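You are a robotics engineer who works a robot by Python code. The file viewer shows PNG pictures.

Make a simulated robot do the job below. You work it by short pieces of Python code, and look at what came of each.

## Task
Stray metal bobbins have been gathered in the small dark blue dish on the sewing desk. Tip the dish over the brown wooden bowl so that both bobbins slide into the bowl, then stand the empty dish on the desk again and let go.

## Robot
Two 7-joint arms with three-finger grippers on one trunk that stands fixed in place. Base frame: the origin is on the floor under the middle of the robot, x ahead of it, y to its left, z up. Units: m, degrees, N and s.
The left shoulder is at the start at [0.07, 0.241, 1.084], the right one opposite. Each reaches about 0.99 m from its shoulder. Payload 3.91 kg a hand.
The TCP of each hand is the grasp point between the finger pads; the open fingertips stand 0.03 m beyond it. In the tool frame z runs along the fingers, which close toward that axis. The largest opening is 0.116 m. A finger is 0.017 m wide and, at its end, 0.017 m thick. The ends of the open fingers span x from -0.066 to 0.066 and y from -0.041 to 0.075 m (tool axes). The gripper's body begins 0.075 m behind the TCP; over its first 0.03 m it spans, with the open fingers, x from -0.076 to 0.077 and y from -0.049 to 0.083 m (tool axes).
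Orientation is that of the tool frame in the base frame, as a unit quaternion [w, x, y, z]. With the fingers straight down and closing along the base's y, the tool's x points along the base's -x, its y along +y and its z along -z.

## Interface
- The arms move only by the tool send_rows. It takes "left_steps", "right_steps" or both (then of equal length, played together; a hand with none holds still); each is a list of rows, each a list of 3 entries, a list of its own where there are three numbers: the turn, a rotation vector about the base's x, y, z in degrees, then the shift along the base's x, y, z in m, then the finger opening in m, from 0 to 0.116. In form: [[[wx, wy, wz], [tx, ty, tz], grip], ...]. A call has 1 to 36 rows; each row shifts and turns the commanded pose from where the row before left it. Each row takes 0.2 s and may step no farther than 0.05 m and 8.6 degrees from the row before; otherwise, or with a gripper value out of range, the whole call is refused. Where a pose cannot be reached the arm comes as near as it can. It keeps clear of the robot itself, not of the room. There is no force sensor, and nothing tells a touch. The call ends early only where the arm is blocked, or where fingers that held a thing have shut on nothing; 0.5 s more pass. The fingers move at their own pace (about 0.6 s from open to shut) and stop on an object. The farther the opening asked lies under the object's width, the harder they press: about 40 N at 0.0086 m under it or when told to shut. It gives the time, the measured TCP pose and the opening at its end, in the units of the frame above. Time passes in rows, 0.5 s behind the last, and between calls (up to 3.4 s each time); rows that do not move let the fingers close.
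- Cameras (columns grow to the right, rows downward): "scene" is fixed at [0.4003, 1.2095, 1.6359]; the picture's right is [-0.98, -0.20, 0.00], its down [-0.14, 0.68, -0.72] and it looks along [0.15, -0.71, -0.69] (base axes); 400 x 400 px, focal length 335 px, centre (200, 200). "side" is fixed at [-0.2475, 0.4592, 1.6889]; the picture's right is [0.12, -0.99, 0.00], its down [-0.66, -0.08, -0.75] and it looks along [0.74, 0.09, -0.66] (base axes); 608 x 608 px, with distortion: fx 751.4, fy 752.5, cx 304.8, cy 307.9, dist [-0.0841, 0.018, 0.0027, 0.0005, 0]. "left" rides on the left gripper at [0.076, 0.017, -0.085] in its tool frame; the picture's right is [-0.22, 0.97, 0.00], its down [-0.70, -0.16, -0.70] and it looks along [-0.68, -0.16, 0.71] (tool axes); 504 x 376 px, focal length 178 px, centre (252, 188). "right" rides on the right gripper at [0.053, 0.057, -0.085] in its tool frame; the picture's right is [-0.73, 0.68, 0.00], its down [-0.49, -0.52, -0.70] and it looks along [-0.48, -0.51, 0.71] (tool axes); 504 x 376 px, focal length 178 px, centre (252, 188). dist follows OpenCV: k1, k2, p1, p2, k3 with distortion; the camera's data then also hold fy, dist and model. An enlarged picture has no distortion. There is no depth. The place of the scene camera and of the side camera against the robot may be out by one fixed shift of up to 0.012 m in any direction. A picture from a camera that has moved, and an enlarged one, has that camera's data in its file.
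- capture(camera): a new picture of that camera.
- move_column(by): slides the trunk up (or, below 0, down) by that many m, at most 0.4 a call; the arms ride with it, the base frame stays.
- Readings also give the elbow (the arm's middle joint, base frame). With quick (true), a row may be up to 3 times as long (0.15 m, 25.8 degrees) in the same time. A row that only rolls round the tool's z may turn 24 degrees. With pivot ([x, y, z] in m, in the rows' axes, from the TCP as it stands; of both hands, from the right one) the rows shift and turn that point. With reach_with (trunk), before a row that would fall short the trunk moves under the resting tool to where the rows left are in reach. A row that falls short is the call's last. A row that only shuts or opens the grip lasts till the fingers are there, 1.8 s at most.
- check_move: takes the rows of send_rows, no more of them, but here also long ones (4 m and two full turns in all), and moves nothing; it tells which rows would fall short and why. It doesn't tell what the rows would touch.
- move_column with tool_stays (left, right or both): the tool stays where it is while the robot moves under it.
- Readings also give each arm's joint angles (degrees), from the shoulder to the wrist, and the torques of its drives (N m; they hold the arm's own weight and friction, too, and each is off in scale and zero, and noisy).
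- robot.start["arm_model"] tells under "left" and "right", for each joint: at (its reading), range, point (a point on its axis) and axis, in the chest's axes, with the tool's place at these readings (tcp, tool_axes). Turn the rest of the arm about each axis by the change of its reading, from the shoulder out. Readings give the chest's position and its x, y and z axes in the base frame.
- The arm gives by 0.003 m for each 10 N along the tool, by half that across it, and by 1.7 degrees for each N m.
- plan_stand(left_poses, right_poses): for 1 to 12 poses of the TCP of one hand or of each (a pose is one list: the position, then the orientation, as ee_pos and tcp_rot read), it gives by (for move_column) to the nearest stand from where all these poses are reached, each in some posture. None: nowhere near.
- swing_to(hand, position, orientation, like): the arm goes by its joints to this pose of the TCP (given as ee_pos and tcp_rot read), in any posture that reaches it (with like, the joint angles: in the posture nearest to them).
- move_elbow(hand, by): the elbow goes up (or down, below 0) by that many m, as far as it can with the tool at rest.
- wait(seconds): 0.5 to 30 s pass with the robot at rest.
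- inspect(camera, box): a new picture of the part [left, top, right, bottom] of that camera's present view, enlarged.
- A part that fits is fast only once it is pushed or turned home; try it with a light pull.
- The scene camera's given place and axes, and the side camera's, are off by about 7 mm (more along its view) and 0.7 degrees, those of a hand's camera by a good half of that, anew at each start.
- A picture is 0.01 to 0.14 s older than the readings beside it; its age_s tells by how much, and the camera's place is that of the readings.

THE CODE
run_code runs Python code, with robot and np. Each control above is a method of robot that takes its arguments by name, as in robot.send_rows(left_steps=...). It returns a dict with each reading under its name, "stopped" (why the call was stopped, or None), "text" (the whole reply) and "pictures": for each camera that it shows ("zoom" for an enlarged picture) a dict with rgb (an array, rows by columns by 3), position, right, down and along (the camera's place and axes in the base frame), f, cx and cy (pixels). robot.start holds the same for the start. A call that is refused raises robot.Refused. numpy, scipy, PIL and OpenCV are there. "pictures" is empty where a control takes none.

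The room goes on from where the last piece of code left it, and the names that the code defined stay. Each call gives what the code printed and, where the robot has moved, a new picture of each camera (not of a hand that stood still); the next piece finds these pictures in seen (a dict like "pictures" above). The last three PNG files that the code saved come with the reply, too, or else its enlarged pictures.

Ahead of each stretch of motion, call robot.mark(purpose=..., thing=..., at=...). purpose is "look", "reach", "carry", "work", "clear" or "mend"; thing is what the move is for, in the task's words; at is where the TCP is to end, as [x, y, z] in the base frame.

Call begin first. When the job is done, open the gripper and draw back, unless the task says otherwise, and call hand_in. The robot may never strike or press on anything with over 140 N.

Request:
begin()

```text
The code runs in /workdir/runs/start0.
time_s: 0.0
left_ee_pos: [0.4124, 0.4517, 1.298]
left_tcp_rot: [-0.001, 0.0, 1.0, 0.001]
left_width: 0.1161
left_joint angles: [170.0, -15.6, -52.7, 87.7, 59.4, -121.4, -8.0]
left_joint torques: [13.56, -2.48, -3.3, -9.83, 0.19, -0.1, -0.2]
left_elbow: [0.1538, 0.1678, 1.4418]
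right_ee_pos: [0.6136, -0.2402, 1.1337]
right_tcp_rot: [0.001, 0.0, 1.0, -0.001]
right_width: 0.1161
right_joint angles: [154.9, 23.7, 27.5, 84.6, -1.3, -99.0, 53.1]
right_joint torques: [19.12, -5.16, 7.76, -9.63, -0.06, -0.06, -0.08]
right_elbow: [0.2447, -0.377, 1.3856]
trunk travel left (down, up): [-0.621, 0.219]
chest position: [0.0037, 0.0005, 1.0838]
chest axes: [[1.0, 0.0, -0.0035], [0.0, 1.0, -0.0001], [0.0035, 0.0001, 1.0]]
at 0 s; pictures: scene, right, left, side
```

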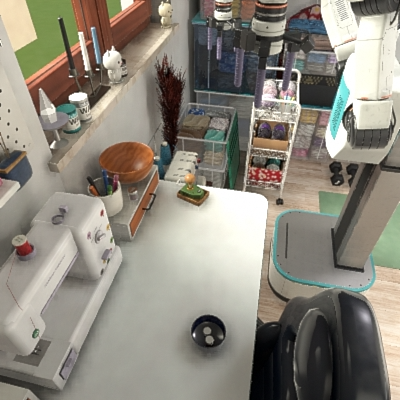

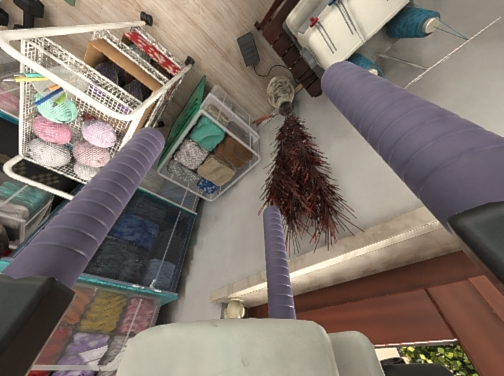

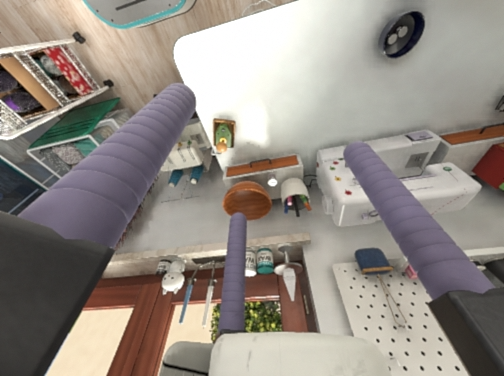

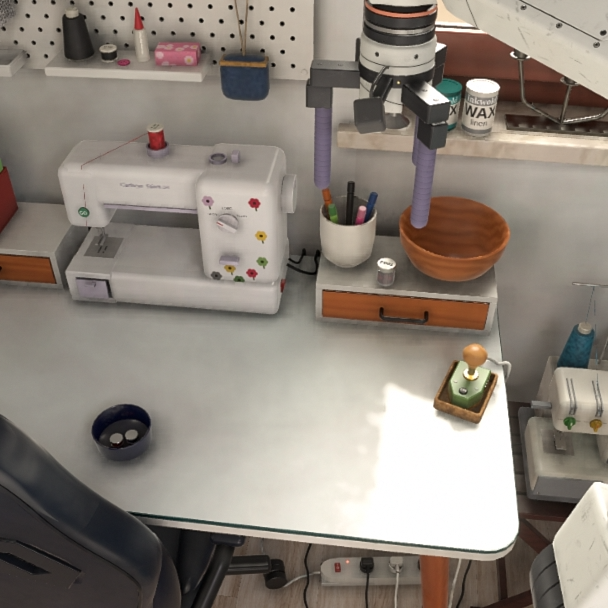

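```python
import json
s=robot.start
print(s.keys())
print(json.dumps(s['arm_model'],default=lambda o: np.array(o).tolist()))
for k,v in s['pictures'].items():
    print(k,{a:b for a,b in v.items() if a!='rgb'})
z1=robot.inspect(camera='side',box=[72,382,172,482])
z2=robot.inspect(camera='scene',box=[175,298,242,365])
z3=robot.inspect(camera='left',box=[365,0,445,70])
```

```text
dict_keys(['stopped', 'text', 'time_s', 'left_ee_pos', 'left_tcp_rot', 'left_width', 'left_joint angles', 'left_joint torques', 'left_elbow', 'right_ee_pos', 'right_tcp_rot', 'right_width', 'right_joint angles', 'right_joint torques', 'right_elbow', 'trunk travel left (down, up)', 'chest position', 'chest axes', 'pictures', 'arm_model'])
{"left": {"at": [169.96, -15.61, -52.68, 87.75, 59.42, -121.41, -7.96], "range": [[-66.0, 170.0], [-23.0, 147.0], [-147.0, 147.0], [2.0, 144.0], [-164.0, 164.0], [-164.0, 164.0], [-172.0, 172.0]], "point": [[0.0662, 0.165, 0.0006], [0.0662, 0.2409, 0.0006], [0.0845, 0.211, 0.106], [0.1478, 0.1661, 0.3553], [0.2321, 0.2506, 0.404], [0.4018, 0.4506, 0.4424], [0.4021, 0.4507, 0.3874]], "axis": [[0.0, -1.0, -0.0001], [-0.9853, 0.0, 0.1708], [-0.1645, 0.2692, -0.9489], [-0.7557, 0.5839, 0.2967], [-0.6399, -0.7547, -0.1446], [0.1169, -0.8577, 0.5007], [-0.006, -0.0002, 1.0]], "slides": [false, false, false, false, false, false, false], "tcp": [0.4031, 0.4507, 0.2174], "tool_axes": [[-1.0, 0.0, -0.006], [0.0, 1.0, 0.0002], [0.006, 0.0002, -1.0]]}, "right": {"at": [154.88, 23.72, 27.47, 84.65, -1.28, -98.98, 53.1], "range": [[-66.0, 170.0], [-23.0, 147.0], [-147.0, 147.0], [2.0, 144.0], [-164.0, 164.0], [-164.0, 164.0], [-172.0, 172.0]], "point": [[0.0662, -0.1652, 0.0005], [0.0662, -0.2411, 0.0005], [0.1091, -0.2858, 0.0927], [0.2377, -0.3763, 0.3011], [0.3617, -0.3428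, 0.3128], [0.6043, -0.2413, 0.2791], [0.6046, -0.2413, 0.2241]], "axis": [[0.0, -1.0, -0.0001], [0.9069, 0.0, -0.4213], [0.3857, -0.4024, 0.8302], [-0.268, 0.8122, 0.5182], [0.915, 0.383, -0.1271], [0.6955, -0.5201, -0.4957], [0.0065, 0.0002, -1.0]], "slides": [false, false, false, false, false, false, false], "tcp": [0.6057, -0.2413, 0.0541], "tool_axes": [[-1.0, 0.0003, -0.0065], [0.0003, 1.0, 0.0002], [0.0065, 0.0002, -1.0]]}}
scene {'position': array([0.4003, 1.2095, 1.6359]), 'right': array([-0.9789, -0.2043,  0.    ]), 'down': array([-0.1412,  0.6766, -0.7226]), 'along': array([ 0.1476, -0.7074, -0.6912]), 'f': 335.1, 'cx': 200.0, 'cy': 200.0, 'age_s': 0.032}
right {'position': array([ 0.5608, -0.1842,  1.2182]), 'right': array([ 7.326e-01,  6.806e-01, -7.000e-04]), 'down': array([ 0.4874, -0.524 ,  0.6985]), 'along': array([ 0.4751, -0.5121, -0.7156]), 'f': 178.3, 'cx': 252.0, 'cy': 188.0, 'age_s': 0.047}
left {'position': array([0.3367, 0.4676, 1.3826]), 'right': array([ 2.237e-01,  9.746e-01, -1.000e-04]), 'down': array([ 0.6964, -0.1598,  0.6996]), 'along': array([ 0.6819, -0.1566, -0.7145]), 'f': 178.3, 'cx': 252.0, 'cy': 188.0, 'age_s': 0.043}
side {'position': array([-0.2475,  0.4592,  1.6889]), 'right': array([ 0.1245, -0.9922,  0.    ]), 'down': array([-0.6565, -0.0824, -0.7499]), 'along': array([ 0.744 ,  0.0934, -0.6616]), 'f': 751.4, 'cx': 304.8, 'cy': 307.9, 'fy': 752.5, 'dist': array([-0.0841,  0.018 ,  0.0027,  0.0005,  0.    ]), 'model': 'radial', 'age_s': 0.044}
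at 0 s; pictures: 002_zoom.png, 003_zoom.png, 004_zoom.png
```

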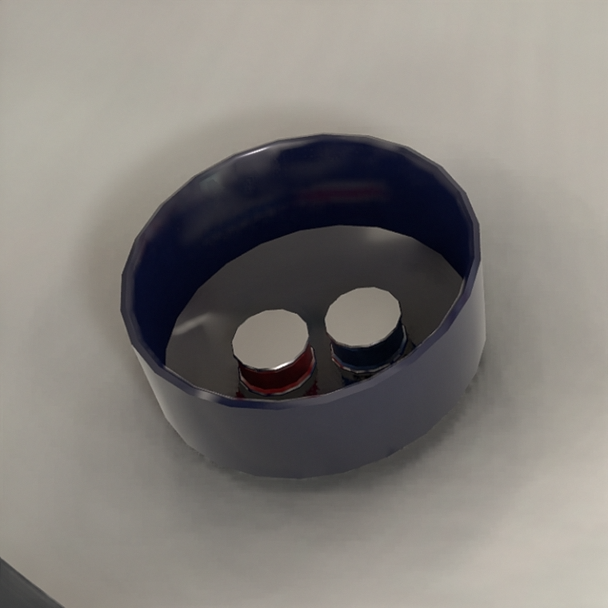

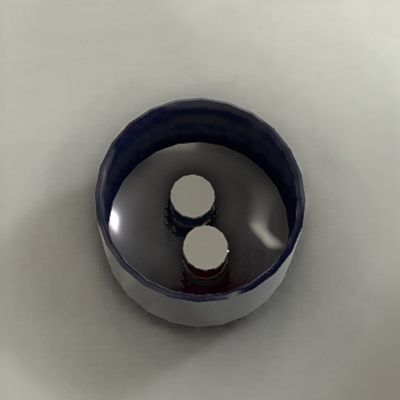

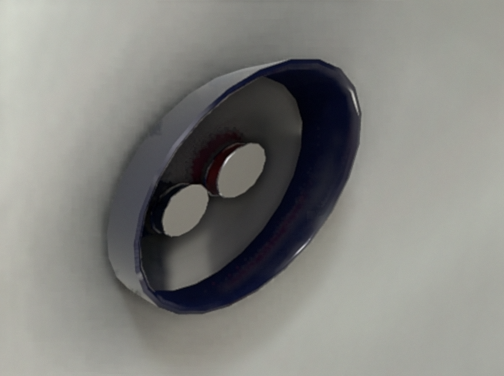

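```python
for z in (z1,z2,z3):
    v=z['pictures']['zoom'];print({a:b for a,b in v.items() if a!='rgb'},v['rgb'].shape)
b1=robot.inspect(camera='side',box=[300,140,530,370])
b2=robot.inspect(camera='scene',box=[70,125,190,245])
b3=robot.inspect(camera='left',box=[205,145,325,235])
for z in (b1,b2,b3):
    v=z['pictures']['zoom'];print({a:b for a,b in v.items() if a!='rgb'},v['rgb'].shape)
```

```text
{'position': array([-0.2475,  0.4592,  1.6889]), 'right': array([ 0.1245, -0.9922,  0.    ]), 'down': array([-0.6565, -0.0824, -0.7499]), 'along': array([ 0.744 ,  0.0934, -0.6616]), 'f': 4465.4, 'cx': 1399.6, 'cy': -437.9, 'age_s': 0.044} (608, 608, 3)
{'position': array([0.4003, 1.2095, 1.6359]), 'right': array([-0.9789, -0.2043,  0.    ]), 'down': array([-0.1412,  0.6766, -0.7226]), 'along': array([ 0.1476, -0.7074, -0.6912]), 'f': 2000.6, 'cx': 149.3, 'cy': -585.1, 'age_s': 0.032} (400, 400, 3)
{'position': array([0.3367, 0.4676, 1.3826]), 'right': array([ 2.237e-01,  9.746e-01, -1.000e-04]), 'down': array([ 0.6964, -0.1598,  0.6996]), 'along': array([ 0.6819, -0.1566, -0.7145]), 'f': 957.7, 'cx': -569.8, 'cy': 1009.8, 'age_s': 0.043} (376, 504, 3)
{'position': array([-0.2475,  0.4592,  1.6889]), 'right': array([ 0.1245, -0.9922,  0.    ]), 'down': array([-0.6565, -0.0824, -0.7499]), 'along': array([ 0.744 ,  0.0934, -0.6616]), 'f': 1961.4, 'cx': 12.6, 'cy': 444.7, 'age_s': 0.044} (608, 608, 3)
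{'position': array([0.4003, 1.2095, 1.6359]), 'right': array([-0.9789, -0.2043,  0.    ]), 'down': array([-0.1412,  0.6766, -0.7226]), 'along': array([ 0.1476, -0.7074, -0.6912]), 'f': 1117.0, 'cx': 433.3, 'cy': 250.0, 'age_s': 0.032} (400, 400, 3)
{'position': array([0.3367, 0.4676, 1.3826]), 'right': array([ 2.237e-01,  9.746e-01, -1.000e-04]), 'down': array([ 0.6964, -0.1598,  0.6996]), 'along': array([ 0.6819, -0.1566, -0.7145]), 'f': 744.9, 'cx': 197.7, 'cy': 179.6, 'age_s': 0.043} (376, 504, 3)
at 0 s; pictures: 005_zoom.png, 006_zoom.png, 007_zoom.png
```

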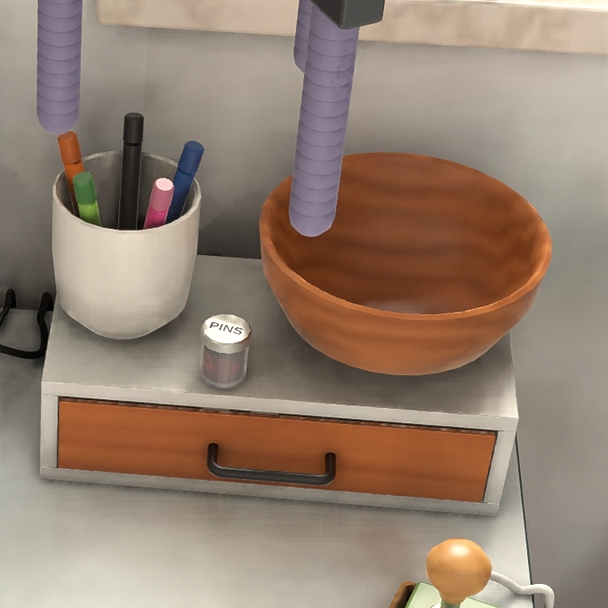

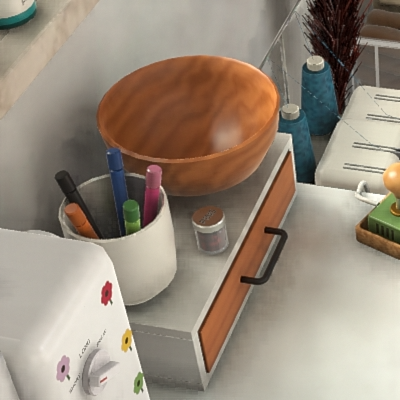

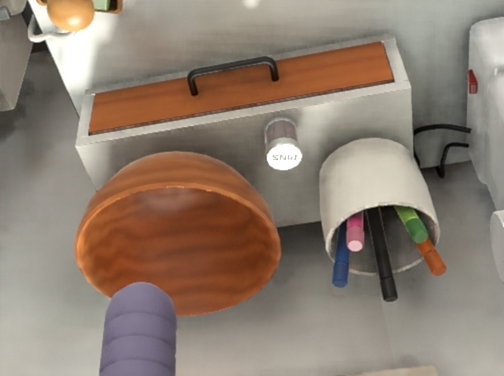

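```python
import cv2
from scipy.optimize import least_squares
from scipy.spatial.transform import Rotation as Rot
from PIL import Image, ImageDraw
np.set_printoptions(precision=4,suppress=True)
def Z(z): return z['pictures']['zoom']
def ray(c,u,v):
    fy=c.get('fy',c['f'])
    if 'dist' in c:
        K=np.array([[c['f'],0,c['cx']],[0,fy,c['cy']],[0,0,1]])
        x,y=cv2.undistortPoints(np.array([[[u,v]]],float),K,np.array(c['dist']))[0,0]
    else: x,y=(u-c['cx'])/c['f'],(v-c['cy'])/fy
    d=c['right']*x+c['down']*y+c['along']
    return np.array(c['position']),d/np.linalg.norm(d)
def proj(c,P):
    P=np.atleast_2d(P)-c['position']
    x=P@c['right'];y=P@c['down'];z=P@c['along']
    x=x/z;y=y/z
    if 'dist' in c:
        k1,k2,p1,p2,k3=c['dist'];r=x*x+y*y;g=1+k1*r+k2*r*r+k3*r**3
        x,y=x*g+2*p1*x*y+p2*(r+2*x*x),y*g+p1*(r+2*y*y)+2*p2*x*y
    return np.c_[x*c['f']+c['cx'],y*c.get('fy',c['f'])+c['cy']]
def tri(*obs):
    A=np.zeros((3,3));b=np.zeros(3);R=[ray(*o) for o in obs]
    for p,d in R:
        M=np.eye(3)-np.outer(d,d);A+=M;b+=M@p
    X=np.linalg.solve(A,b)
    return X,np.array([np.linalg.norm(np.cross(X-p,d)) for p,d in R])
def onz(c,u,v,z):
    p,d=ray(c,u,v);return p+d*(z-p[2])/d[2]
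print('red',tri((Z(z1),270,338),(Z(z2),205,247),(Z(z3),241,170)))
print('blue',tri((Z(z1),363,316),(Z(z2),192,196),(Z(z3),185,209)))
print('pins',tri((Z(b1),226,328),(Z(b2),208,216),(Z(b3),284,156)))
print('black pen',tri((Z(b1),134,116),(Z(b2),61,175),(Z(b3),391,298)))
print('blue pen',tri((Z(b1),194,145),(Z(b2),113,151),(Z(b3),340,284)))
print('pink pen',tri((Z(b1),163,185),(Z(b2),154,169),(Z(b3),355,246)))
print('drawer tl',tri((Z(b1),41,382),(Z(b2),192,332),(Z(b3),411,82)))
print('drawer bl',tri((Z(b1),41,478),(Z(b2),204,390),(Z(b3),394,36)))
print('drawer tr',tri((Z(b1),517,418),(Z(b2),290,135),(Z(b3),77,146)))
print('knob',tri((Z(b1),459,570),(s['pictures']['scene'],190,180),(Z(b3),71,9)))
def fitcircle(obs,x0):
    def f(x):
        r=[]
        for c,pts in obs:
            for u,v in pts:
                P=onz(c,u,v,x[2]);r.append(np.hypot(P[0]-x[0],P[1]-x[1])-x[3])
        return r
    o=least_squares(f,x0);return o.x,np.std(o.fun)
dish=[(Z(z1),[(121,305),(135,240),(181,186),(236,154),(323,133),(409,147),(465,193),(480,240),(472,294),(414,360),(325,400),(240,406),(165,381)]),
(Z(z2),[(96,190),(108,146),(150,109),(200,99),(252,113),(291,150),(305,200),(293,250),(252,288),(200,301),(142,286),(106,243)]),
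(Z(z3),[(290,59),(343,70),(361,115),(349,175),(310,245),(250,296),(190,314),(152,302),(134,255),(153,180),(200,118),(250,76)])]
print('dish',fitcircle(dish,[.4,.8,.8,.05]))
bowl=[(Z(b1),[(260,222),(275,188),(345,157),(395,153),(460,164),(520,195),(551,248),(530,291),(480,313),(420,318),(350,304),(290,271)]),
(Z(b2),[(97,118),(112,86),(150,64),(200,55),(250,65),(279,95),(265,131),(220,156),(170,164),(122,152)]),
(Z(b3),[(76,250),(90,215),(130,191),(175,185),(230,195),(270,221),(281,250),(265,288),(220,310),(185,315),(100,290)])]
print('bowl',fitcircle(bowl,[.7,.3,.9,.08]))
for o in dish:
    for zz in (.78,.79,.80):
        P=np.array([onz(o[0],u,v,zz) for u,v in o[1]])
        x=least_squares(lambda x:np.hypot(P[:,0]-x[0],P[:,1]-x[1])-x[2],[.4,.8,.05]);print(zz,x.x,x.fun.std())
```

```text
red (array([0.4523, 0.8384, 0.7727]), array([0.0071, 0.0045, 0.004 ]))
blue (array([0.4622, 0.8169, 0.7725]), array([0.0068, 0.0043, 0.0039]))
pins (array([0.7905, 0.444 , 0.8895]), array([0.0044, 0.0008, 0.0044]))
black pen (array([0.8899, 0.5166, 0.9856]), array([0.0045, 0.0005, 0.0047]))
blue pen (array([0.8579, 0.4749, 0.9865]), array([0.0044, 0.0009, 0.0051]))
pink pen (array([0.8109, 0.4916, 0.9857]), array([0.0051, 0.0008, 0.0055]))
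drawer tl (array([0.7671, 0.5639, 0.8497]), array([0.0046, 0.0022, 0.0025]))
drawer bl (array([0.7704, 0.5636, 0.7634]), array([0.007 , 0.0021, 0.007 ]))
drawer tr (array([0.7695, 0.2504, 0.849 ]), array([0.0033, 0.002 , 0.0052]))
knob (array([0.6326, 0.2922, 0.8366]), array([0.0023, 0.0038, 0.0059]))
dish (array([0.4571, 0.8275, 0.7966, 0.0453]), np.float64(0.004236557625698163))
bowl (array([0.8482, 0.3324, 0.9362, 0.0942]), np.float64(0.004255891814655455))
0.78 [0.4632 0.8372 0.0461] 0.00030179100604615857
0.79 [0.4554 0.833  0.0456] 0.00029847060769598143
0.8 [0.4475 0.8289 0.0451] 0.0002951502093458415
0.78 [0.4599 0.8153 0.046 ] 0.00042061992036601735
0.79 [0.4593 0.8199 0.0455] 0.00041570556214240304
0.8 [0.4586 0.8245 0.045 ] 0.0004107912039186351
0.78 [0.4657 0.8392 0.0468] 0.0004940151213381409
0.79 [0.4636 0.833  0.046 ] 0.000485817060910848
0.8 [0.4615 0.8269 0.0452] 0.0004776190004836797
at 0 s; pictures: none, as the robot has not moved
```

```python
c1=robot.inspect(camera='side',box=[290,0,608,318])
c2=robot.inspect(camera='scene',box=[20,0,220,200])
c3=robot.inspect(camera='left',box=[120,170,360,350])
```

```text
at 0 s; pictures: 008_zoom.png, 009_zoom.png, 010_zoom.png
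```

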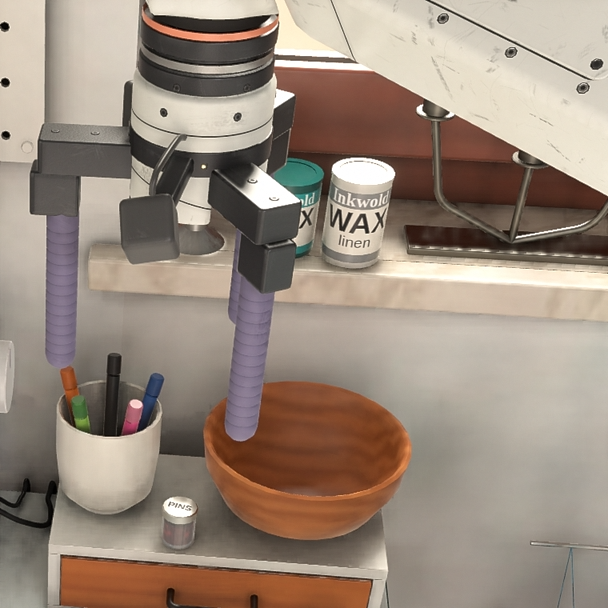

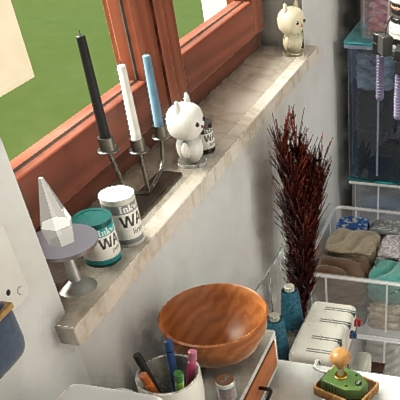

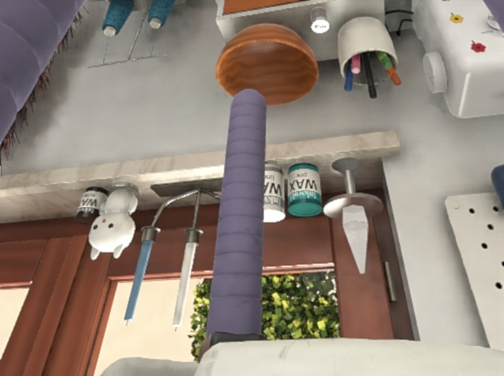

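```python
d1=robot.inspect(camera='scene',box=[200,0,400,200])
d2=robot.inspect(camera='scene',box=[200,200,400,400])
d3=robot.inspect(camera='side',box=[400,260,608,468])
```

```text
at 0 s; pictures: 011_zoom.png, 012_zoom.png, 013_zoom.png
```

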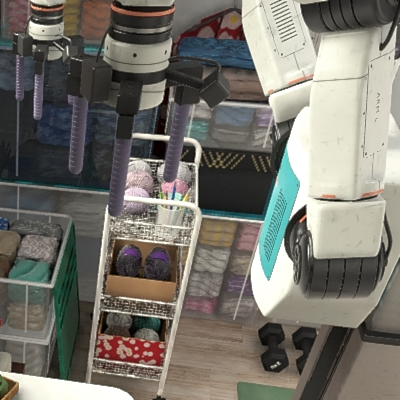

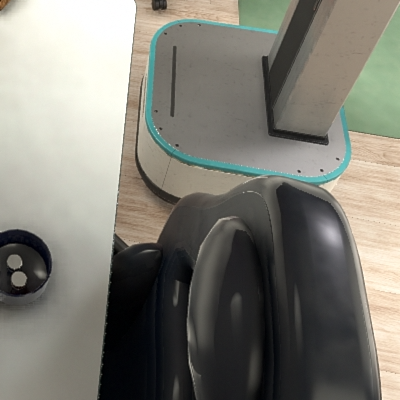

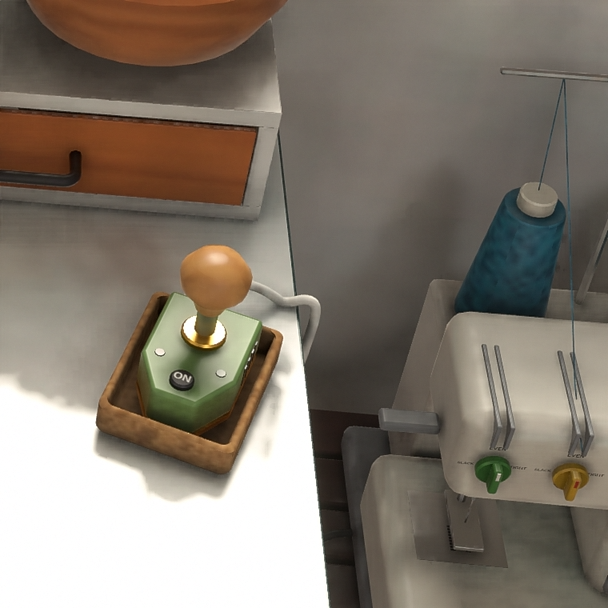

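```python
print('sill top corner',tri((Z(c1),89,261),(Z(c2),73,330),(Z(c3),400,146)))
print('sill bottom corner',tri((Z(c1),91,288),(Z(c2),79,344),(Z(c3),397,130)))
S=s['pictures']
print('finger tips',tri((Z(c1),60,355),(Z(d1),116,211)),tri((Z(c1),241,428),(Z(d1),170,178)))
e1=robot.inspect(camera='side',box=[0,370,238,608])
e2=robot.inspect(camera='scene',box=[240,240,400,400])
e3=robot.inspect(camera='left',box=[160,0,504,120])
```

```text
sill top corner (array([0.9575, 0.5482, 1.0466]), array([0.0053, 0.0005, 0.0057]))
sill bottom corner (array([0.9565, 0.5473, 1.0181]), array([0.0041, 0.0016, 0.0025]))
finger tips (array([0.413 , 0.5239, 1.277 ]), array([0.001, 0.001])) (array([0.3571, 0.4241, 1.2748]), array([0.0003, 0.0003]))
at 0 s; pictures: 014_zoom.png, 015_zoom.png, 016_zoom.png
```

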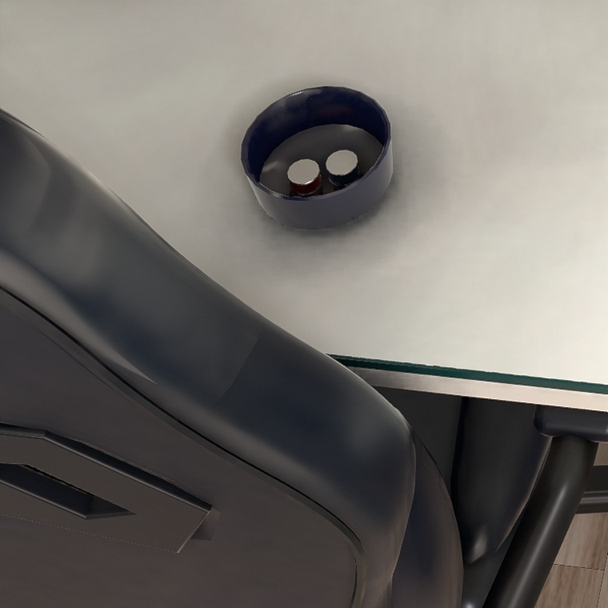

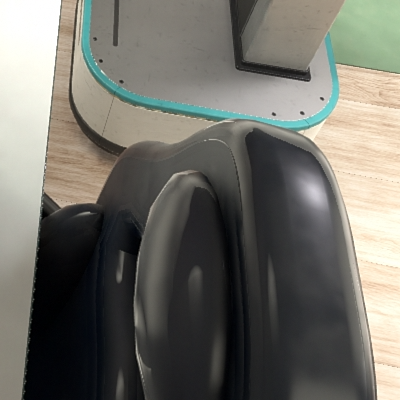

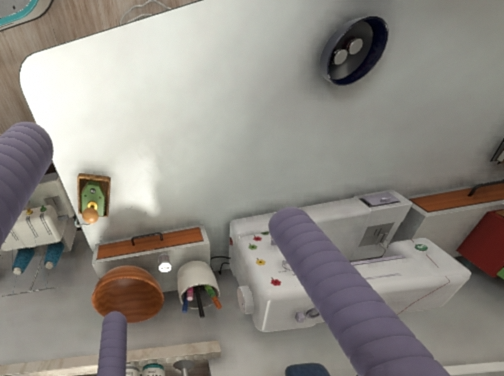

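```python
from matplotlib.path import Path
```

```text
Traceback (most recent call last):
  File "code7", line 2, in <module>
    from matplotlib.path import Path
ModuleNotFoundError: No module named 'matplotlib'
at 0 s; pictures: none, as the robot has not moved
```

```python
def mask(shape,poly):
    m=np.zeros(shape,np.uint8);cv2.fillPoly(m,[np.array(poly,np.int32)],1);return m
m1=mask((608,608),[(0,108),(60,150),(130,215),(200,275),(270,322),(330,354),(390,402),(430,455),(455,515),(463,570),(463,608),(0,608)])
m2=mask((400,400),[(97,203),(110,170),(130,146),(150,141),(172,144),(225,120),(260,121),(310,140),(335,175),(355,250),(370,330),(378,400),(80,400)])
xs=np.arange(-.1,.4,.01);ys=np.arange(.45,1.1,.01);zs=np.arange(.6,1.5,.01)
G=np.stack(np.meshgrid(xs,ys,zs,indexing='ij'),-1).reshape(-1,3)
def inm(c,m):
    uv=np.round(proj(c,G)).astype(int);h,w=m.shape
    uv[:,0]=uv[:,0].clip(0,w-1);uv[:,1]=uv[:,1].clip(0,h-1)
    return m[uv[:,1],uv[:,0]]>0
occ=(inm(Z(e1),m1)&inm(Z(e2),m2))
chair=G[occ]
O=occ.reshape(len(xs),len(ys),len(zs))
H=(O*zs).max(-1)
print('y\\x ',' '.join('%5.2f'%x for x in xs[::3]))
for j in range(0,len(ys),3): print('%.2f'%ys[j],' '.join('%5.2f'%h for h in H[::3,j]))
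print('desk edge',onz(S['side'],240,527,.76),onz(S['side'],480,552,.76),onz(S['side'],515,500,.76))
```

```text
y\x  -0.10 -0.07 -0.04 -0.01  0.02  0.05  0.08  0.11  0.14  0.17  0.20  0.23  0.26  0.29  0.32  0.35  0.38
0.45  0.00  0.00  0.00  0.00  0.00  0.00  0.00  0.00  0.00  0.00  0.00  0.00  0.00  0.00  0.00  0.00  0.00
0.48  0.00  0.00  0.00  0.00  0.00  0.00  0.00  0.00  0.00  0.00  0.00  0.00  0.00  0.00  0.00  0.00  0.00
0.51  0.00  0.00  0.00  0.00  0.00  0.00  0.00  0.00  0.00  0.00  0.00  0.00  0.00  0.00  0.00  0.00  0.00
0.54  0.00  0.00  0.00  0.00  0.00  0.00  0.00  0.00  0.00  0.00  0.00  0.00  0.00  0.00  0.00  0.00  0.00
0.57  0.00  0.00  0.00  0.00  0.00  0.00  0.00  0.00  0.00  0.00  0.00  0.00  0.00  0.00  0.00  0.00  0.00
0.60  0.00  0.00  0.00  0.00  0.00  0.00  0.00  0.00  0.00  0.00  0.00  0.00  0.00  0.00  0.00  0.00  0.00
0.63  0.00  0.00  0.00  0.00  0.00  0.00  0.00  0.00  0.00  0.00  0.00  0.00  0.00  0.00  0.00  0.00  0.00
0.66  0.00  0.00  0.64  0.70  0.77  0.80  0.83  0.84  0.84  0.00  0.00  0.00  0.00  0.00  0.00  0.00  0.00
0.69  0.00  0.00  0.65  0.71  0.77  0.83  0.86  0.88  0.89  0.88  0.84  0.79  0.00  0.00  0.00  0.00  0.00
0.72  0.00  0.00  0.65  0.71  0.77  0.84  0.88  0.92  0.93  0.93  0.90  0.87  0.81  0.00  0.00  0.00  0.00
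0.75  0.00  0.00  0.65  0.71  0.78  0.84  0.90  0.94  0.96  0.97  0.96  0.92  0.86  0.00  0.00  0.00  0.00
0.78  0.00  0.00  0.64  0.71  0.78  0.84  0.91  0.96  1.00  1.01  1.01  0.96  0.89  0.00  0.00  0.00  0.00
0.81  0.00  0.00  0.64  0.71  0.78  0.85  0.91  0.97  1.02  1.05  1.06  1.01  0.93  0.85  0.00  0.00  0.00
0.84  0.00  0.00  0.63  0.71  0.78  0.85  0.91  0.98  1.04  1.08  1.10  1.06  0.98  0.90  0.00  0.00  0.00
0.87  0.00  0.00  0.62  0.70  0.77  0.85  0.91  0.98  1.04  1.10  1.11  1.07  1.03  0.95  0.00  0.00  0.00
0.90  0.00  0.00  0.60  0.68  0.76  0.84  0.91  0.98  1.05  1.11  1.10  1.07  1.03  1.00  0.00  0.00  0.00
0.93  0.00  0.00  0.00  0.67  0.75  0.83  0.91  0.98  1.05  1.11  1.10  1.06  1.03  0.99  0.00  0.00  0.00
0.96  0.00  0.00  0.00  0.65  0.73  0.81  0.89  0.97  1.05  1.12  1.09  1.06  1.02  0.99  0.00  0.00  0.00
0.99  0.00  0.00  0.00  0.64  0.72  0.80  0.88  0.96  1.04  1.11  1.09  1.05  1.02  0.99  0.00  0.00  0.00
1.02  0.00  0.00  0.00  0.62  0.70  0.78  0.86  0.94  1.03  1.11  1.09  1.05  1.02  0.98  0.00  0.00  0.00
1.05  0.00  0.00  0.00  0.61  0.69  0.77  0.85  0.93  1.01  1.09  1.08  1.05  1.01  0.98  0.00  0.00  0.00
1.08  0.00  0.00  0.00  0.00  0.67  0.75  0.83  0.91  1.00  1.08  1.08  1.04  1.01  0.97  0.00  0.00  0.00
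desk edge [0.3229 0.6231 0.76  ] [0.3241 0.2877 0.76  ] [0.4156 0.233  0.76  ]
at 0 s; pictures: none, as the robot has not moved
```

```python
AM=s['arm_model']['left']
q0=np.array(AM['at']);PT=np.array(AM['point']);AX=np.array(AM['axis']);AX/=np.linalg.norm(AX,axis=1)[:,None];LIM=np.array(AM['range'])
def fk(q,chest=np.array(s['chest position']),CA=np.array(s['chest axes']).T):
    R=np.eye(3);t=np.zeros(3);pts=[];axs=[]
    for i in range(7):
        pts.append(R@PT[i]+t);axs.append(R@AX[i])
        Ri=Rot.from_rotvec(AX[i]*np.radians(q[i]-q0[i])).as_matrix()
        t=t+R@(PT[i]-Ri@PT[i]);R=R@Ri
    p=R@np.array(AM['tcp'])+t;Rt=R@np.array(AM['tool_axes']).T
    return CA@p+chest,CA@Rt,np.array(pts)@CA.T+chest,np.array(axs)@CA.T
print(fk(q0)[:3])
def Q(q): return Rot.from_quat([q[1],q[2],q[3],q[0]])
Rdown=Q([0,0,1,0])
def Rz(a): return Rot.from_euler('z',a,degrees=True)
def rows_from(p,R,poses,g):
    out=[]
    for i,(pp,RR) in enumerate(poses):
        gi=g[i] if hasattr(g,'__len__') else g
        out.append([list(map(float,(RR*R.inv()).as_rotvec(degrees=True))),list(map(float,np.array(pp)-p)),float(gi)]);p=np.array(pp);R=RR
    return out
def tilt(az,th): 
    d=np.array([np.cos(np.radians(az)),np.sin(np.radians(az)),0]);return Rot.from_rotvec(np.cross([0,0,1],d)*np.radians(th))
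# tool azimuth g -> world azimuth 180-g+yaw
p0=np.array(s['left_ee_pos']);R0=Q(s['left_tcp_rot'])
for gap in (150,270):
  for az in (150,165,180,210,240):
    yaw=((az-(180-gap)+180)%360)-180
    gy=yaw
    poses=[([.435,.64,1.12],Rz(gy/2)*Rdown),([.458,.827,.9],Rz(gy)*Rdown),([.458,.827,.8],Rz(gy)*Rdown),([.47,.80,.9],Rz(gy)*Rdown),([.70,.42,1.03],Rz(yaw)*Rdown),([.80,.35,1.03],tilt(az,20)*Rz(yaw)*Rdown)]
    for th in (40,60,80,100,115,130,140): poses.append(([.83,.335,1.03+max(0,th-100)*.0012],tilt(az,th)*Rz(yaw)*Rdown))
    r=robot.check_move(left_steps=rows_from(p0,R0,poses,.116))
    print(gap,az,yaw,r['text'])
print(r.keys())
```

```text
(array([0.4076, 0.4512, 1.2997]), array([[-1.    ,  0.    ,  0.0025],
       [-0.    ,  1.    ,  0.0001],
       [-0.0025,  0.0001, -1.    ]]), array([[0.0699, 0.1655, 1.0842],
       [0.0699, 0.2414, 1.0841],
       [0.0886, 0.2115, 1.1895],
       [0.1527, 0.1666, 1.4386],
       [0.2372, 0.2511, 1.487 ],
       [0.407 , 0.4511, 1.5247],
       [0.4072, 0.4512, 1.4697]]))
150 150 120 every row is in reach
150 165 135 every row is in reach
150 180 150 left hand would fall short: row 9, 10, 11, 12, 13 (row 9: joint 5 at its end (1 is at the shoulder); short by 0.001 m and 7.0 degrees; another posture of the arm reaches the last pose; with reach_with the robot looks for a place from which the rows are in reach)
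150 210 -180 left hand would fall short: row 2, 3 (row 2: joint 7 at its end (1 is at the shoulder); short by 0.004 m and 1.0 degrees; another posture of the arm reaches the last pose; with reach_with the robot looks for a place from which the rows are in reach)
150 240 -150 left hand would fall short: row 9 (row 9: the arm would meet the robot's body; short by 0.0 m and 13.0 degrees; another posture of the arm reaches the last pose; with reach_with the robot looks for a place from which the rows are in reach)
270 150 -120 left hand would fall short: row 11, 12, 13 (row 11: joint 3, 7 at its end (1 is at the shoulder); short by 0.014 m and 13.0 degrees; another posture of the arm reaches the last pose; with reach_with the robot looks for a place from which the rows are in reach)
270 165 -105 every row is in reach
270 180 -90 every row is in reach
270 210 -60 left hand would fall short: row 7 (row 7: the arm would meet the robot's body; short by 0.004 m and 2.0 degrees; another posture of the arm reaches the last pose; with reach_with the robot looks for a place from which the rows are in reach)
270 240 -30 every row is in reach
dict_keys(['stopped', 'text', 'every row is in reach', 'pictures'])
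at 0 s; pictures: scene, side
```

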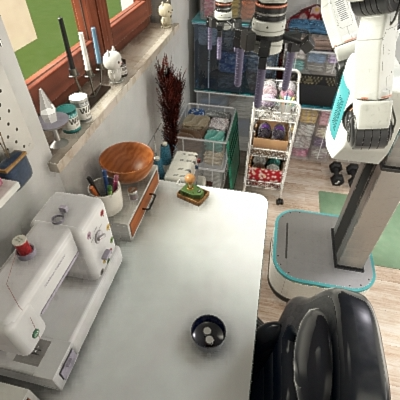

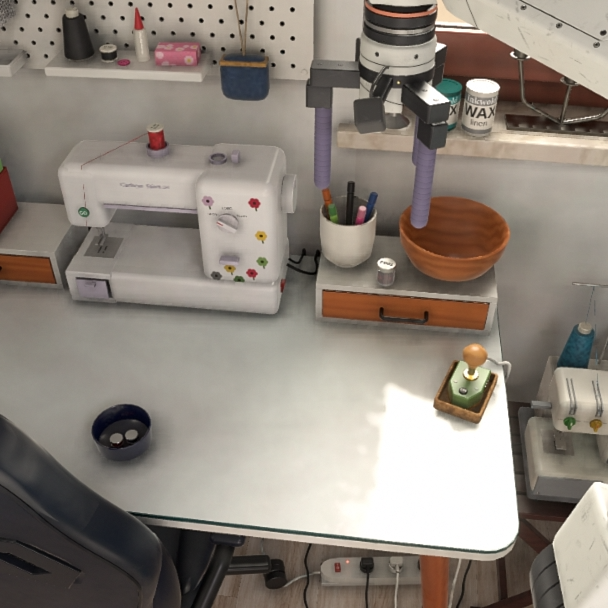

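```python
def ik(q,p,R,n=30):
    q=q.copy()
    for _ in range(n):
        pp,RR,pts,axs=fk(q)
        e=np.r_[p-pp,(R*Rot.from_matrix(RR).inv()).as_rotvec()*.25]
        if np.linalg.norm(e)<1e-4:break
        J=np.r_[np.cross(axs,pp-pts).T,axs.T*.25]
        dq=J.T@np.linalg.solve(J@J.T+1e-5*np.eye(6),e)
        q=np.clip(q+np.degrees(dq),LIM[:,0],LIM[:,1])
    return q,np.linalg.norm(e)
def sim(q,p,R,poses,verbose=True):
    out=[]
    for pp,RR in poses:
        pp=np.array(pp);w=(RR*R.inv()).as_rotvec();n=int(max(np.linalg.norm(pp-p)/.02,np.linalg.norm(w)/.07))+1
        for t in np.linspace(0,1,n+1)[1:]: q,e=ik(q,p+(pp-p)*t,Rot.from_rotvec(w*t)*R)
        p,R=pp,RR;f=fk(q);out.append(q)
        if verbose:print(q.round(0),'el',f[2][3].round(2),'wr',f[2][5].round(2),'e %.3f'%e)
    return out
for gap,az in ((270,240),(270,255),(150,160),(270,170)):
    yaw=((az-(180-gap)+180)%360)-180;gy=yaw
    poses=[([.435,.64,1.12],Rz(gy/2)*Rdown),([.458,.827,.9],Rz(gy)*Rdown),([.458,.827,.8],Rz(gy)*Rdown),([.47,.80,.9],Rz(gy)*Rdown),([.70,.42,1.03],Rz(yaw)*Rdown),([.78,.35,1.03],tilt(az,20)*Rz(yaw)*Rdown)]
    for th in (40,60,80,100,115,130,140): poses.append(([.83,.335,1.03+max(0,th-100)*.0012],tilt(az,th)*Rz(yaw)*Rdown))
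    print(gap,az,yaw);sim(q0,p0,R0,poses)
print('cone',tri((Z(d3),537,197),(Z(b2),290,110)), 'stand',tri((Z(d3),503,72),(Z(c3),170,55)))
```

```text
270 240 -30
[156.   7. -57.  86.  43. -90. -48.] el [0.23 0.31 1.41] wr [0.44 0.64 1.35] e 0.000
[132.  40. -47.  55.  38. -80. -71.] el [0.28 0.5  1.25] wr [0.46 0.83 1.13] e 0.000
[121.  44. -40.  55.  38. -70. -75.] el [0.3  0.51 1.19] wr [0.46 0.83 1.03] e 0.000
[133.  36. -47.  61.  38. -77. -71.] el [0.29 0.48 1.26] wr [0.47 0.8  1.13] e 0.000
[135.  -1. -30.  65.  49. -90. -31.] el [0.35 0.25 1.32] wr [0.7  0.42 1.26] e 0.000
[128. -15. -35.  60.  43. -76. -25.] el [0.37 0.16 1.29] wr [0.74 0.28 1.24] e 0.000
[121. -23. -42.  57.  32. -63. -17.] el [0.38 0.12 1.24] wr [0.76 0.21 1.2 ] e 0.005
[126. -23. -24.  67. -20. -51.  14.] el [0.37 0.11 1.26] wr [0.73 0.17 1.14] e 0.004
[124. -23. -18.  71. -54. -60.  49.] el [0.37 0.11 1.25] wr [0.72 0.14 1.07] e 0.000
[116. -23. -19.  69. -68. -79.  70.] el [0.39 0.11 1.21] wr [0.72 0.14 0.99] e 0.000
[109. -23. -24.  65. -70. -92.  80.] el [0.41 0.11 1.17] wr [0.73 0.16 0.95] e 0.000
[ 102.  -22.  -32.   58.  -70. -104.   87.] el [0.42 0.12 1.13] wr [0.74 0.19 0.92] e 0.000
[  97.  -19.  -37.   52.  -69. -112.   91.] el [0.43 0.14 1.1 ] wr [0.76 0.21 0.91] e 0.000
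270 255 -15
[155.   6. -58.  86.  45. -91. -42.] el [0.24 0.31 1.41] wr [0.44 0.64 1.35] e 0.000
[130.  39. -49.  55.  43. -80. -57.] el [0.29 0.49 1.24] wr [0.46 0.83 1.13] e 0.000
[120.  42. -43.  55.  43. -71. -62.] el [0.31 0.51 1.19] wr [0.46 0.83 1.03] e 0.000
[131.  35. -49.  61.  42. -77. -58.] el [0.3  0.47 1.26] wr [0.47 0.8  1.13] e 0.000
[134.  -2. -33.  65.  52. -91. -17.] el [0.36 0.24 1.32] wr [0.7  0.42 1.26] e 0.000
[124. -15. -38.  53.  46. -85.  -6.] el [0.39 0.17 1.27] wr [0.76 0.28 1.24] e 0.000
[113. -20. -48.  42.  37. -83.   5.] el [0.41 0.14 1.21] wr [0.79 0.2  1.2 ] e 0.000
[115. -23. -37.  49.   2. -74.  20.] el [0.4  0.11 1.21] wr [0.78 0.16 1.14] e 0.011
[112. -23. -27.  51. -28. -80.  43.] el [0.4  0.11 1.19] wr [0.77 0.12 1.07] e 0.002
[105. -23. -29.  49. -43. -92.  58.] el [0.41 0.11 1.14] wr [0.77 0.12 0.99] e 0.001
[  98.  -23.  -36.   45.  -47. -101.   65.] el [0.42 0.12 1.11] wr [0.78 0.14 0.95] e 0.000
[  92.  -20.  -43.   39.  -51. -109.   70.] el [0.43 0.14 1.07] wr [0.79 0.17 0.92] e 0.000
[  88.  -17.  -47.   34.  -53. -115.   72.] el [0.43 0.16 1.05] wr [0.79 0.2  0.91] e 0.000
150 160 130
[146.   1. -68.  86.  60. -96.  24.] el [0.29 0.28 1.38] wr [0.44 0.64 1.35] e 0.000
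[118.  32. -64.  55.  71. -88.  80.] el [0.34 0.46 1.21] wr [0.46 0.83 1.13] e 0.000
[108.  35. -58.  55.  73. -79.  76.] el [0.35 0.47 1.16] wr [0.46 0.83 1.03] e 0.000
[119.  28. -64.  61.  71. -86.  80.] el [0.35 0.44 1.22] wr [0.47 0.8  1.13] e 0.000
[126. -11. -51.  65.  75. -99. 122.] el [0.38 0.2  1.28] wr [0.7  0.42 1.26] e 0.000
[127. -14. -47.  67.  85. -82. 114.] el [0.38 0.18 1.29] wr [0.71 0.38 1.24] e 0.000
[128. -13. -42.  73.  99. -65.  94.] el [0.37 0.18 1.29] wr [0.69 0.38 1.2 ] e 0.000
[133.  -9. -33.  86. 125. -58.  60.] el [0.36 0.2  1.31] wr [0.65 0.4  1.14] e 0.000
[132.  -2. -25.  91. 153. -68.  34.] el [0.36 0.24 1.31] wr [0.62 0.41 1.07] e 0.000
[128.  14. -10.  90. 164. -83.  16.] el [0.37 0.34 1.28] wr [0.62 0.41 0.99] e 0.000
[123.  25.   4.  85. 164. -93.  10.] el [0.37 0.4  1.24] wr [0.64 0.4  0.95] e 0.000
[ 113.   31.   17.   76.  164. -104.   10.] el [0.38 0.42 1.18] wr [0.67 0.39 0.92] e 0.000
[ 106.   32.   26.   69.  164. -112.   13.] el [0.39 0.42 1.15] wr [0.69 0.38 0.91] e 0.000
270 170 -100
[162.  11. -51.  86.  34. -89. -77.] el [0.2  0.33 1.42] wr [0.44 0.64 1.35] e 0.000
[ 141.   47.  -35.   55.   16.  -79. -131.] el [0.24 0.53 1.25] wr [0.46 0.83 1.13] e 0.000
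[ 129.   52.  -28.   55.   14.  -69. -135.] el [0.26 0.54 1.2 ] wr [0.46 0.83 1.03] e 0.000
[ 142.   44.  -35.   61.   15.  -75. -130.] el [0.25 0.51 1.27] wr [0.47 0.8  1.13] e 0.000
[138.   8. -16.  65.  31. -87. -93.] el [0.34 0.3  1.34] wr [0.7  0.42 1.26] e 0.000
[ 139.    5.  -12.   69.   31.  -61. -102.] el [0.34 0.28 1.34] wr [0.7  0.36 1.24] e 0.000
[ 140.    9.   -6.   76.   30.  -32. -119.] el [0.33 0.3  1.34] wr [0.69 0.36 1.2 ] e 0.000
[ 142.   30.   12.   90.   20.    2. -147.] el [0.29 0.42 1.32] wr [0.64 0.37 1.14] e 0.000
[ 124.   55.   42.   96.  -13.   25. -156.] el [0.28 0.53 1.19] wr [0.61 0.37 1.07] e 0.000
[ 101.   60.   63.   94.  -56.   42. -139.] el [0.28 0.55 1.11] wr [0.61 0.37 0.99] e 0.000
[  94.   56.   66.   89.  -77.   58. -132.] el [0.3  0.53 1.09] wr [0.63 0.37 0.95] e 0.000
[  89.   51.   69.   80.  -92.   76. -130.] el [0.33 0.51 1.07] wr [0.66 0.36 0.92] e 0.000
[  85.   46.   71.   72. -101.   88. -131.] el [0.35 0.49 1.05] wr [0.69 0.36 0.91] e 0.000
cone (array([0.8352, 0.0639, 0.7373]), array([0.0003, 0.0003])) stand (array([0.891 , 0.0896, 0.7974]), array([0.0034, 0.0034]))
at 0 s; pictures: none, as the robot has not moved
```

```python
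def bez(P,t):
    P=[np.array(p,float) for p in P]
    while len(P)>1:P=[a+(b-a)*t for a,b in zip(P,P[1:])]
    return P[0]
def sample(fn,vmax=.045,wmax=8.,ramp=(2.5,2.5),N=400):
    T=np.linspace(0,1,N+1);X=[fn(t) for t in T]
    c=np.r_[0,np.cumsum([max(np.linalg.norm(b[0]-a[0])/vmax,np.degrees((b[1]*a[1].inv()).magnitude())/wmax,1e-9) for a,b in zip(X,X[1:])])]
    n=1
    while True:
        i=np.arange(n);v=np.minimum(1,np.minimum((i+1)/ramp[0],(n-i)/ramp[1]))
        if v.sum()>=c[-1]:break
        n+=1
    return [fn(t) for t in np.interp(np.cumsum(v)/v.sum()*c[-1],c,T)]
cmd=[p0.copy(),R0]
def go(poses,g,**k):
    rows=rows_from(cmd[0],cmd[1],poses,g)
    r=robot.send_rows(left_steps=rows,**k)
    cmd[0],cmd[1]=np.array(poses[-1][0]),poses[-1][1]
    print(len(rows),'rows',r['stopped']);print(r['text']);return r
Rg=Rz(-30)*Rdown
pre=np.array([.458,.825,.88])
w=(Rg*R0.inv()).as_rotvec()
poses=sample(lambda t:(bez([p0,[.44,.66,1.19],[.458,.825,1.04],pre],t),Rot.from_rotvec(w*min(1,t*1.1))*R0))
print(robot.check_move(left_steps=rows_from(p0,R0,poses,.116))['text'])
robot.mark(purpose='reach',thing='small dark blue dish',at=[.458,.825,.80])
r=go(poses,.116)
```

```text
every row is in reach
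15 rows None
time_s: 4.2
left_ee_pos: [0.4564, 0.8237, 0.8822]
left_tcp_rot: [0.0, 0.259, 0.966, -0.003]
left_width: 0.1161
left_joint angles: [127.9, 37.8, -51.0, 57.3, 46.8, -78.6, -75.7]
left_joint torques: [19.54, -12.97, -3.16, -9.21, 0.22, -0.19, -0.1]
left_elbow: [0.3009, 0.488, 1.2361]
right_ee_pos: [0.6128, -0.2396, 1.1346]
right_tcp_rot: [0.0, 0.0, 1.0, -0.002]
right_width: 0.1161
right_joint angles: [154.9, 23.8, 27.4, 84.7, -1.3, -99.0, 53.0]
right_joint torques: [19.09, -5.1, 7.99, -9.69, -0.04, -0.04, -0.08]
right_elbow: [0.2416, -0.3775, 1.3854]
left joints allow a turn about the tool's z of: [140.0, -250.0]
trunk travel left (down, up): [-0.621, 0.219]
chest position: [0.0056, 0.0021, 1.0845]
chest axes: [[1.0, 0.0, -0.0039], [0.0, 1.0, -0.0016], [0.0039, 0.0016, 1.0]]
at 4 s; pictures: scene, left, side
```

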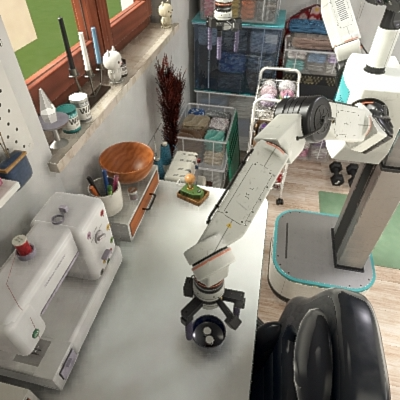

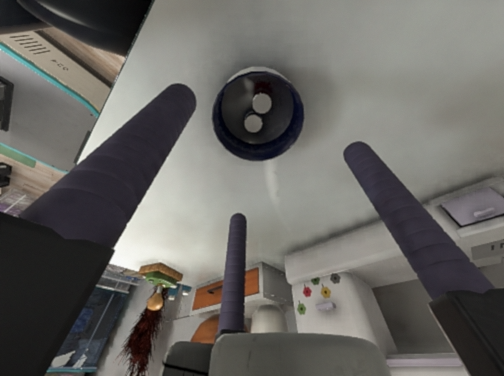

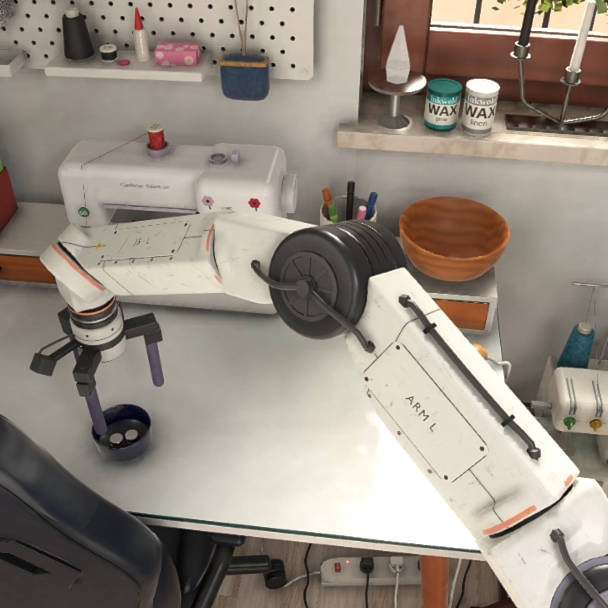

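```python
r1=r
g1=robot.inspect(camera='left',box=[185,58,333,168])
g2=robot.inspect(camera='side',box=[10,220,260,470])
g3=robot.inspect(camera='scene',box=[150,230,280,360])
```

```text
at 4 s; pictures: 031_zoom.png, 032_zoom.png, 033_zoom.png
```

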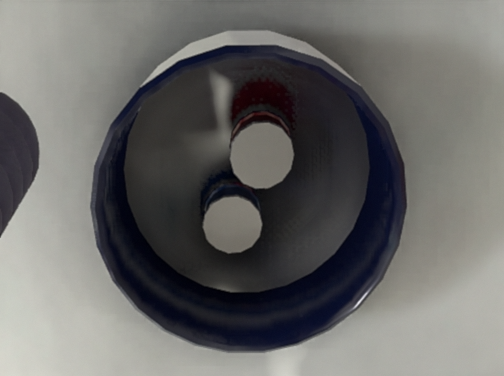

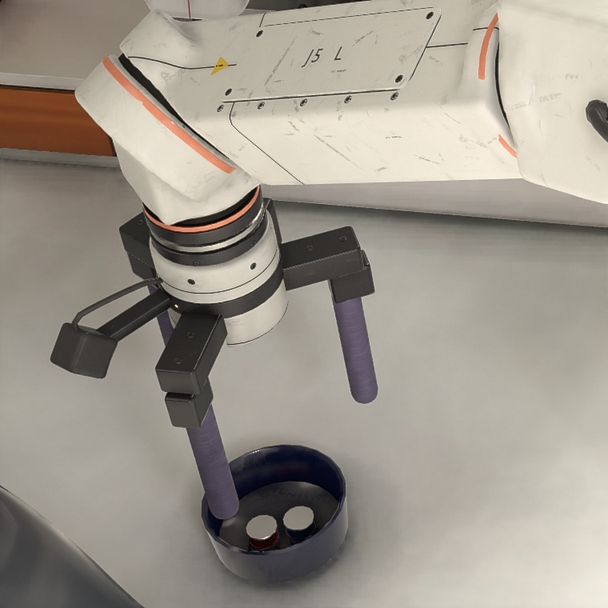

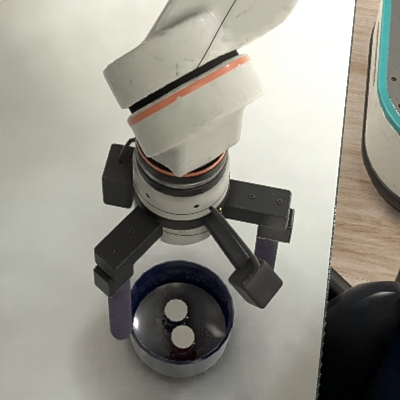

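```python
rim=[(90,205),(96,160),(112,118),(143,82),(183,58),(226,45),(275,45),(320,58),(361,86),(389,122),(404,163),(406,208),(398,251),(378,290),(345,322),(308,342),(268,351),(226,351),(185,340),(148,318),(117,285),(98,248)]
for zz in (.79,.795,.80,.805):
    P=np.array([onz(Z(g1),u,v,zz) for u,v in rim])
    x=least_squares(lambda x:np.hypot(P[:,0]-x[0],P[:,1]-x[1])-x[2],[.4,.8,.05]);print(zz,x.x,x.fun.std())
print(fitcircle([dish[2],(Z(g1),rim)],[.46,.82,.8,.045]))
print('red',tri((Z(g1),262,154),(Z(z3),241,170)),'blue',tri((Z(g1),232,224),(Z(z3),185,209)))
def tips(r,rad=.0665):
    return np.array(r['left_ee_pos'])+Q(r['left_tcp_rot']).apply([[rad*np.cos(a),rad*np.sin(a),.0215] for a in np.radians([90,210,330])])
T=tips(r1);print(T)
for c in (r1['pictures'].get('left',seen['left']),Z(g2),Z(g3)):print(proj(c,T))
def circ(c,r,n=60):
    a=np.linspace(0,2*np.pi,n);return np.array(c)+r*np.c_[np.cos(a),np.sin(a),0*a]
def overlay(c,sets,name):
    im=Image.fromarray(np.array(c['rgb']).astype(np.uint8));d=ImageDraw.Draw(im)
    for P in sets:
        for u,v in proj(c,P):d.ellipse([u-1,v-1,u+1,v+1],fill=(255,255,0))
    im.save(name)
# dish height from the side picture
cz=np.array([.4502,.8303,.7966])
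overlay(Z(z1),[circ(cz,.0453),circ(cz-[0,0,.035],.0453)],'o1.png')
overlay(seen['left'],[T],'o2.png')
overlay(Z(g2),[T],'o3.png')
```

```text
0.79 [0.4635 0.8258 0.0468] 0.00037072093521410933
0.795 [0.4617 0.8272 0.0455] 0.0003601650999289844
0.8 [0.4599 0.8287 0.0442] 0.00034960926464384326
0.805 [0.4581 0.8302 0.0428] 0.00033905342935869196
(array([0.4612, 0.8281, 0.7976, 0.045 ]), np.float64(0.0006431390409960127))
red (array([0.4559, 0.8387, 0.7729]), array([0.0004, 0.0004])) blue (array([0.4658, 0.8171, 0.7729]), array([0.0003, 0.0003]))
[[0.4896 0.8812 0.8603]
 [0.4896 0.766  0.861 ]
 [0.3899 0.8236 0.8608]]
[[348.0943 144.6267]
 [231.1792 215.7221]
 [165.7586  88.5409]]
[[198.8682 376.9257]
 [375.8824 392.9107]
 [235.6918 507.8161]]
[[126.9278 337.3552]
 [157.6222 203.2728]
 [267.5555 291.4978]]
at 4 s; pictures: o1.png, o2.png, o3.png
```

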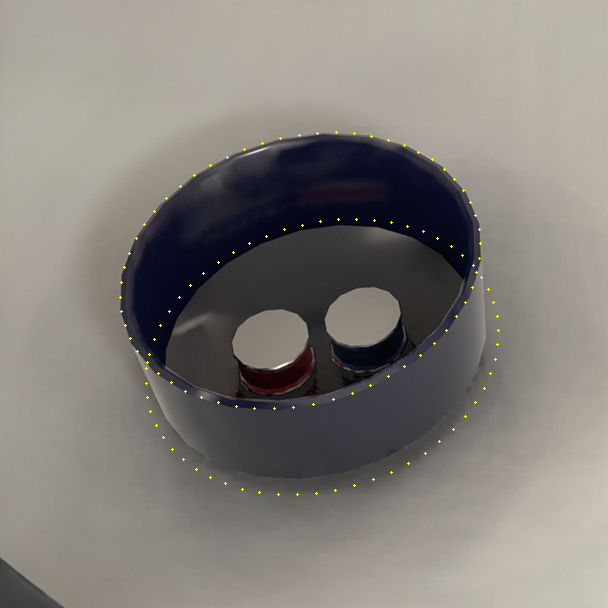

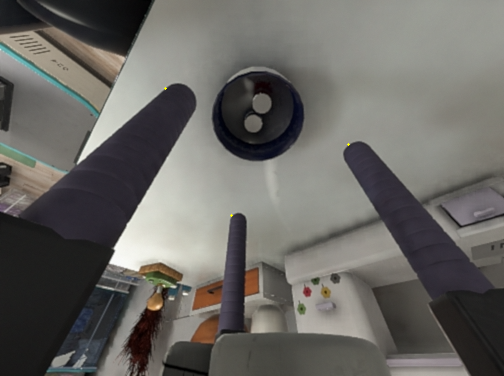

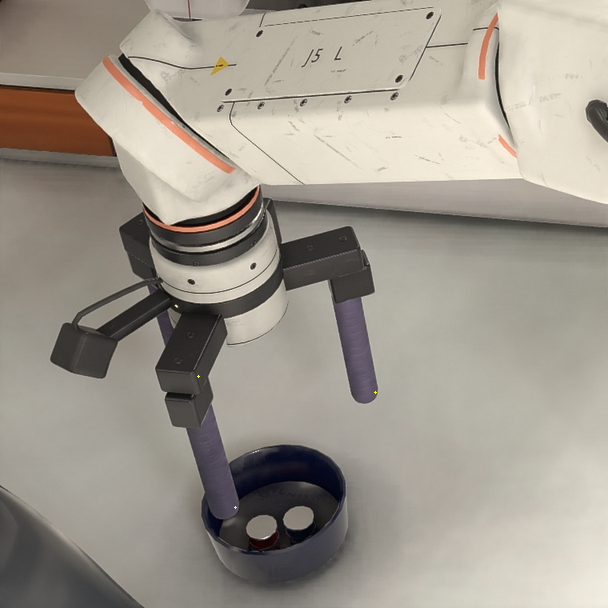

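```python
h1=robot.inspect(camera='left',box=[135,70,219,133])
h2=robot.inspect(camera='left',box=[196,195,280,258])
h3=robot.inspect(camera='left',box=[320,128,404,191])
```

```text
at 4 s; pictures: 034_zoom.png, 035_zoom.png, 036_zoom.png
```

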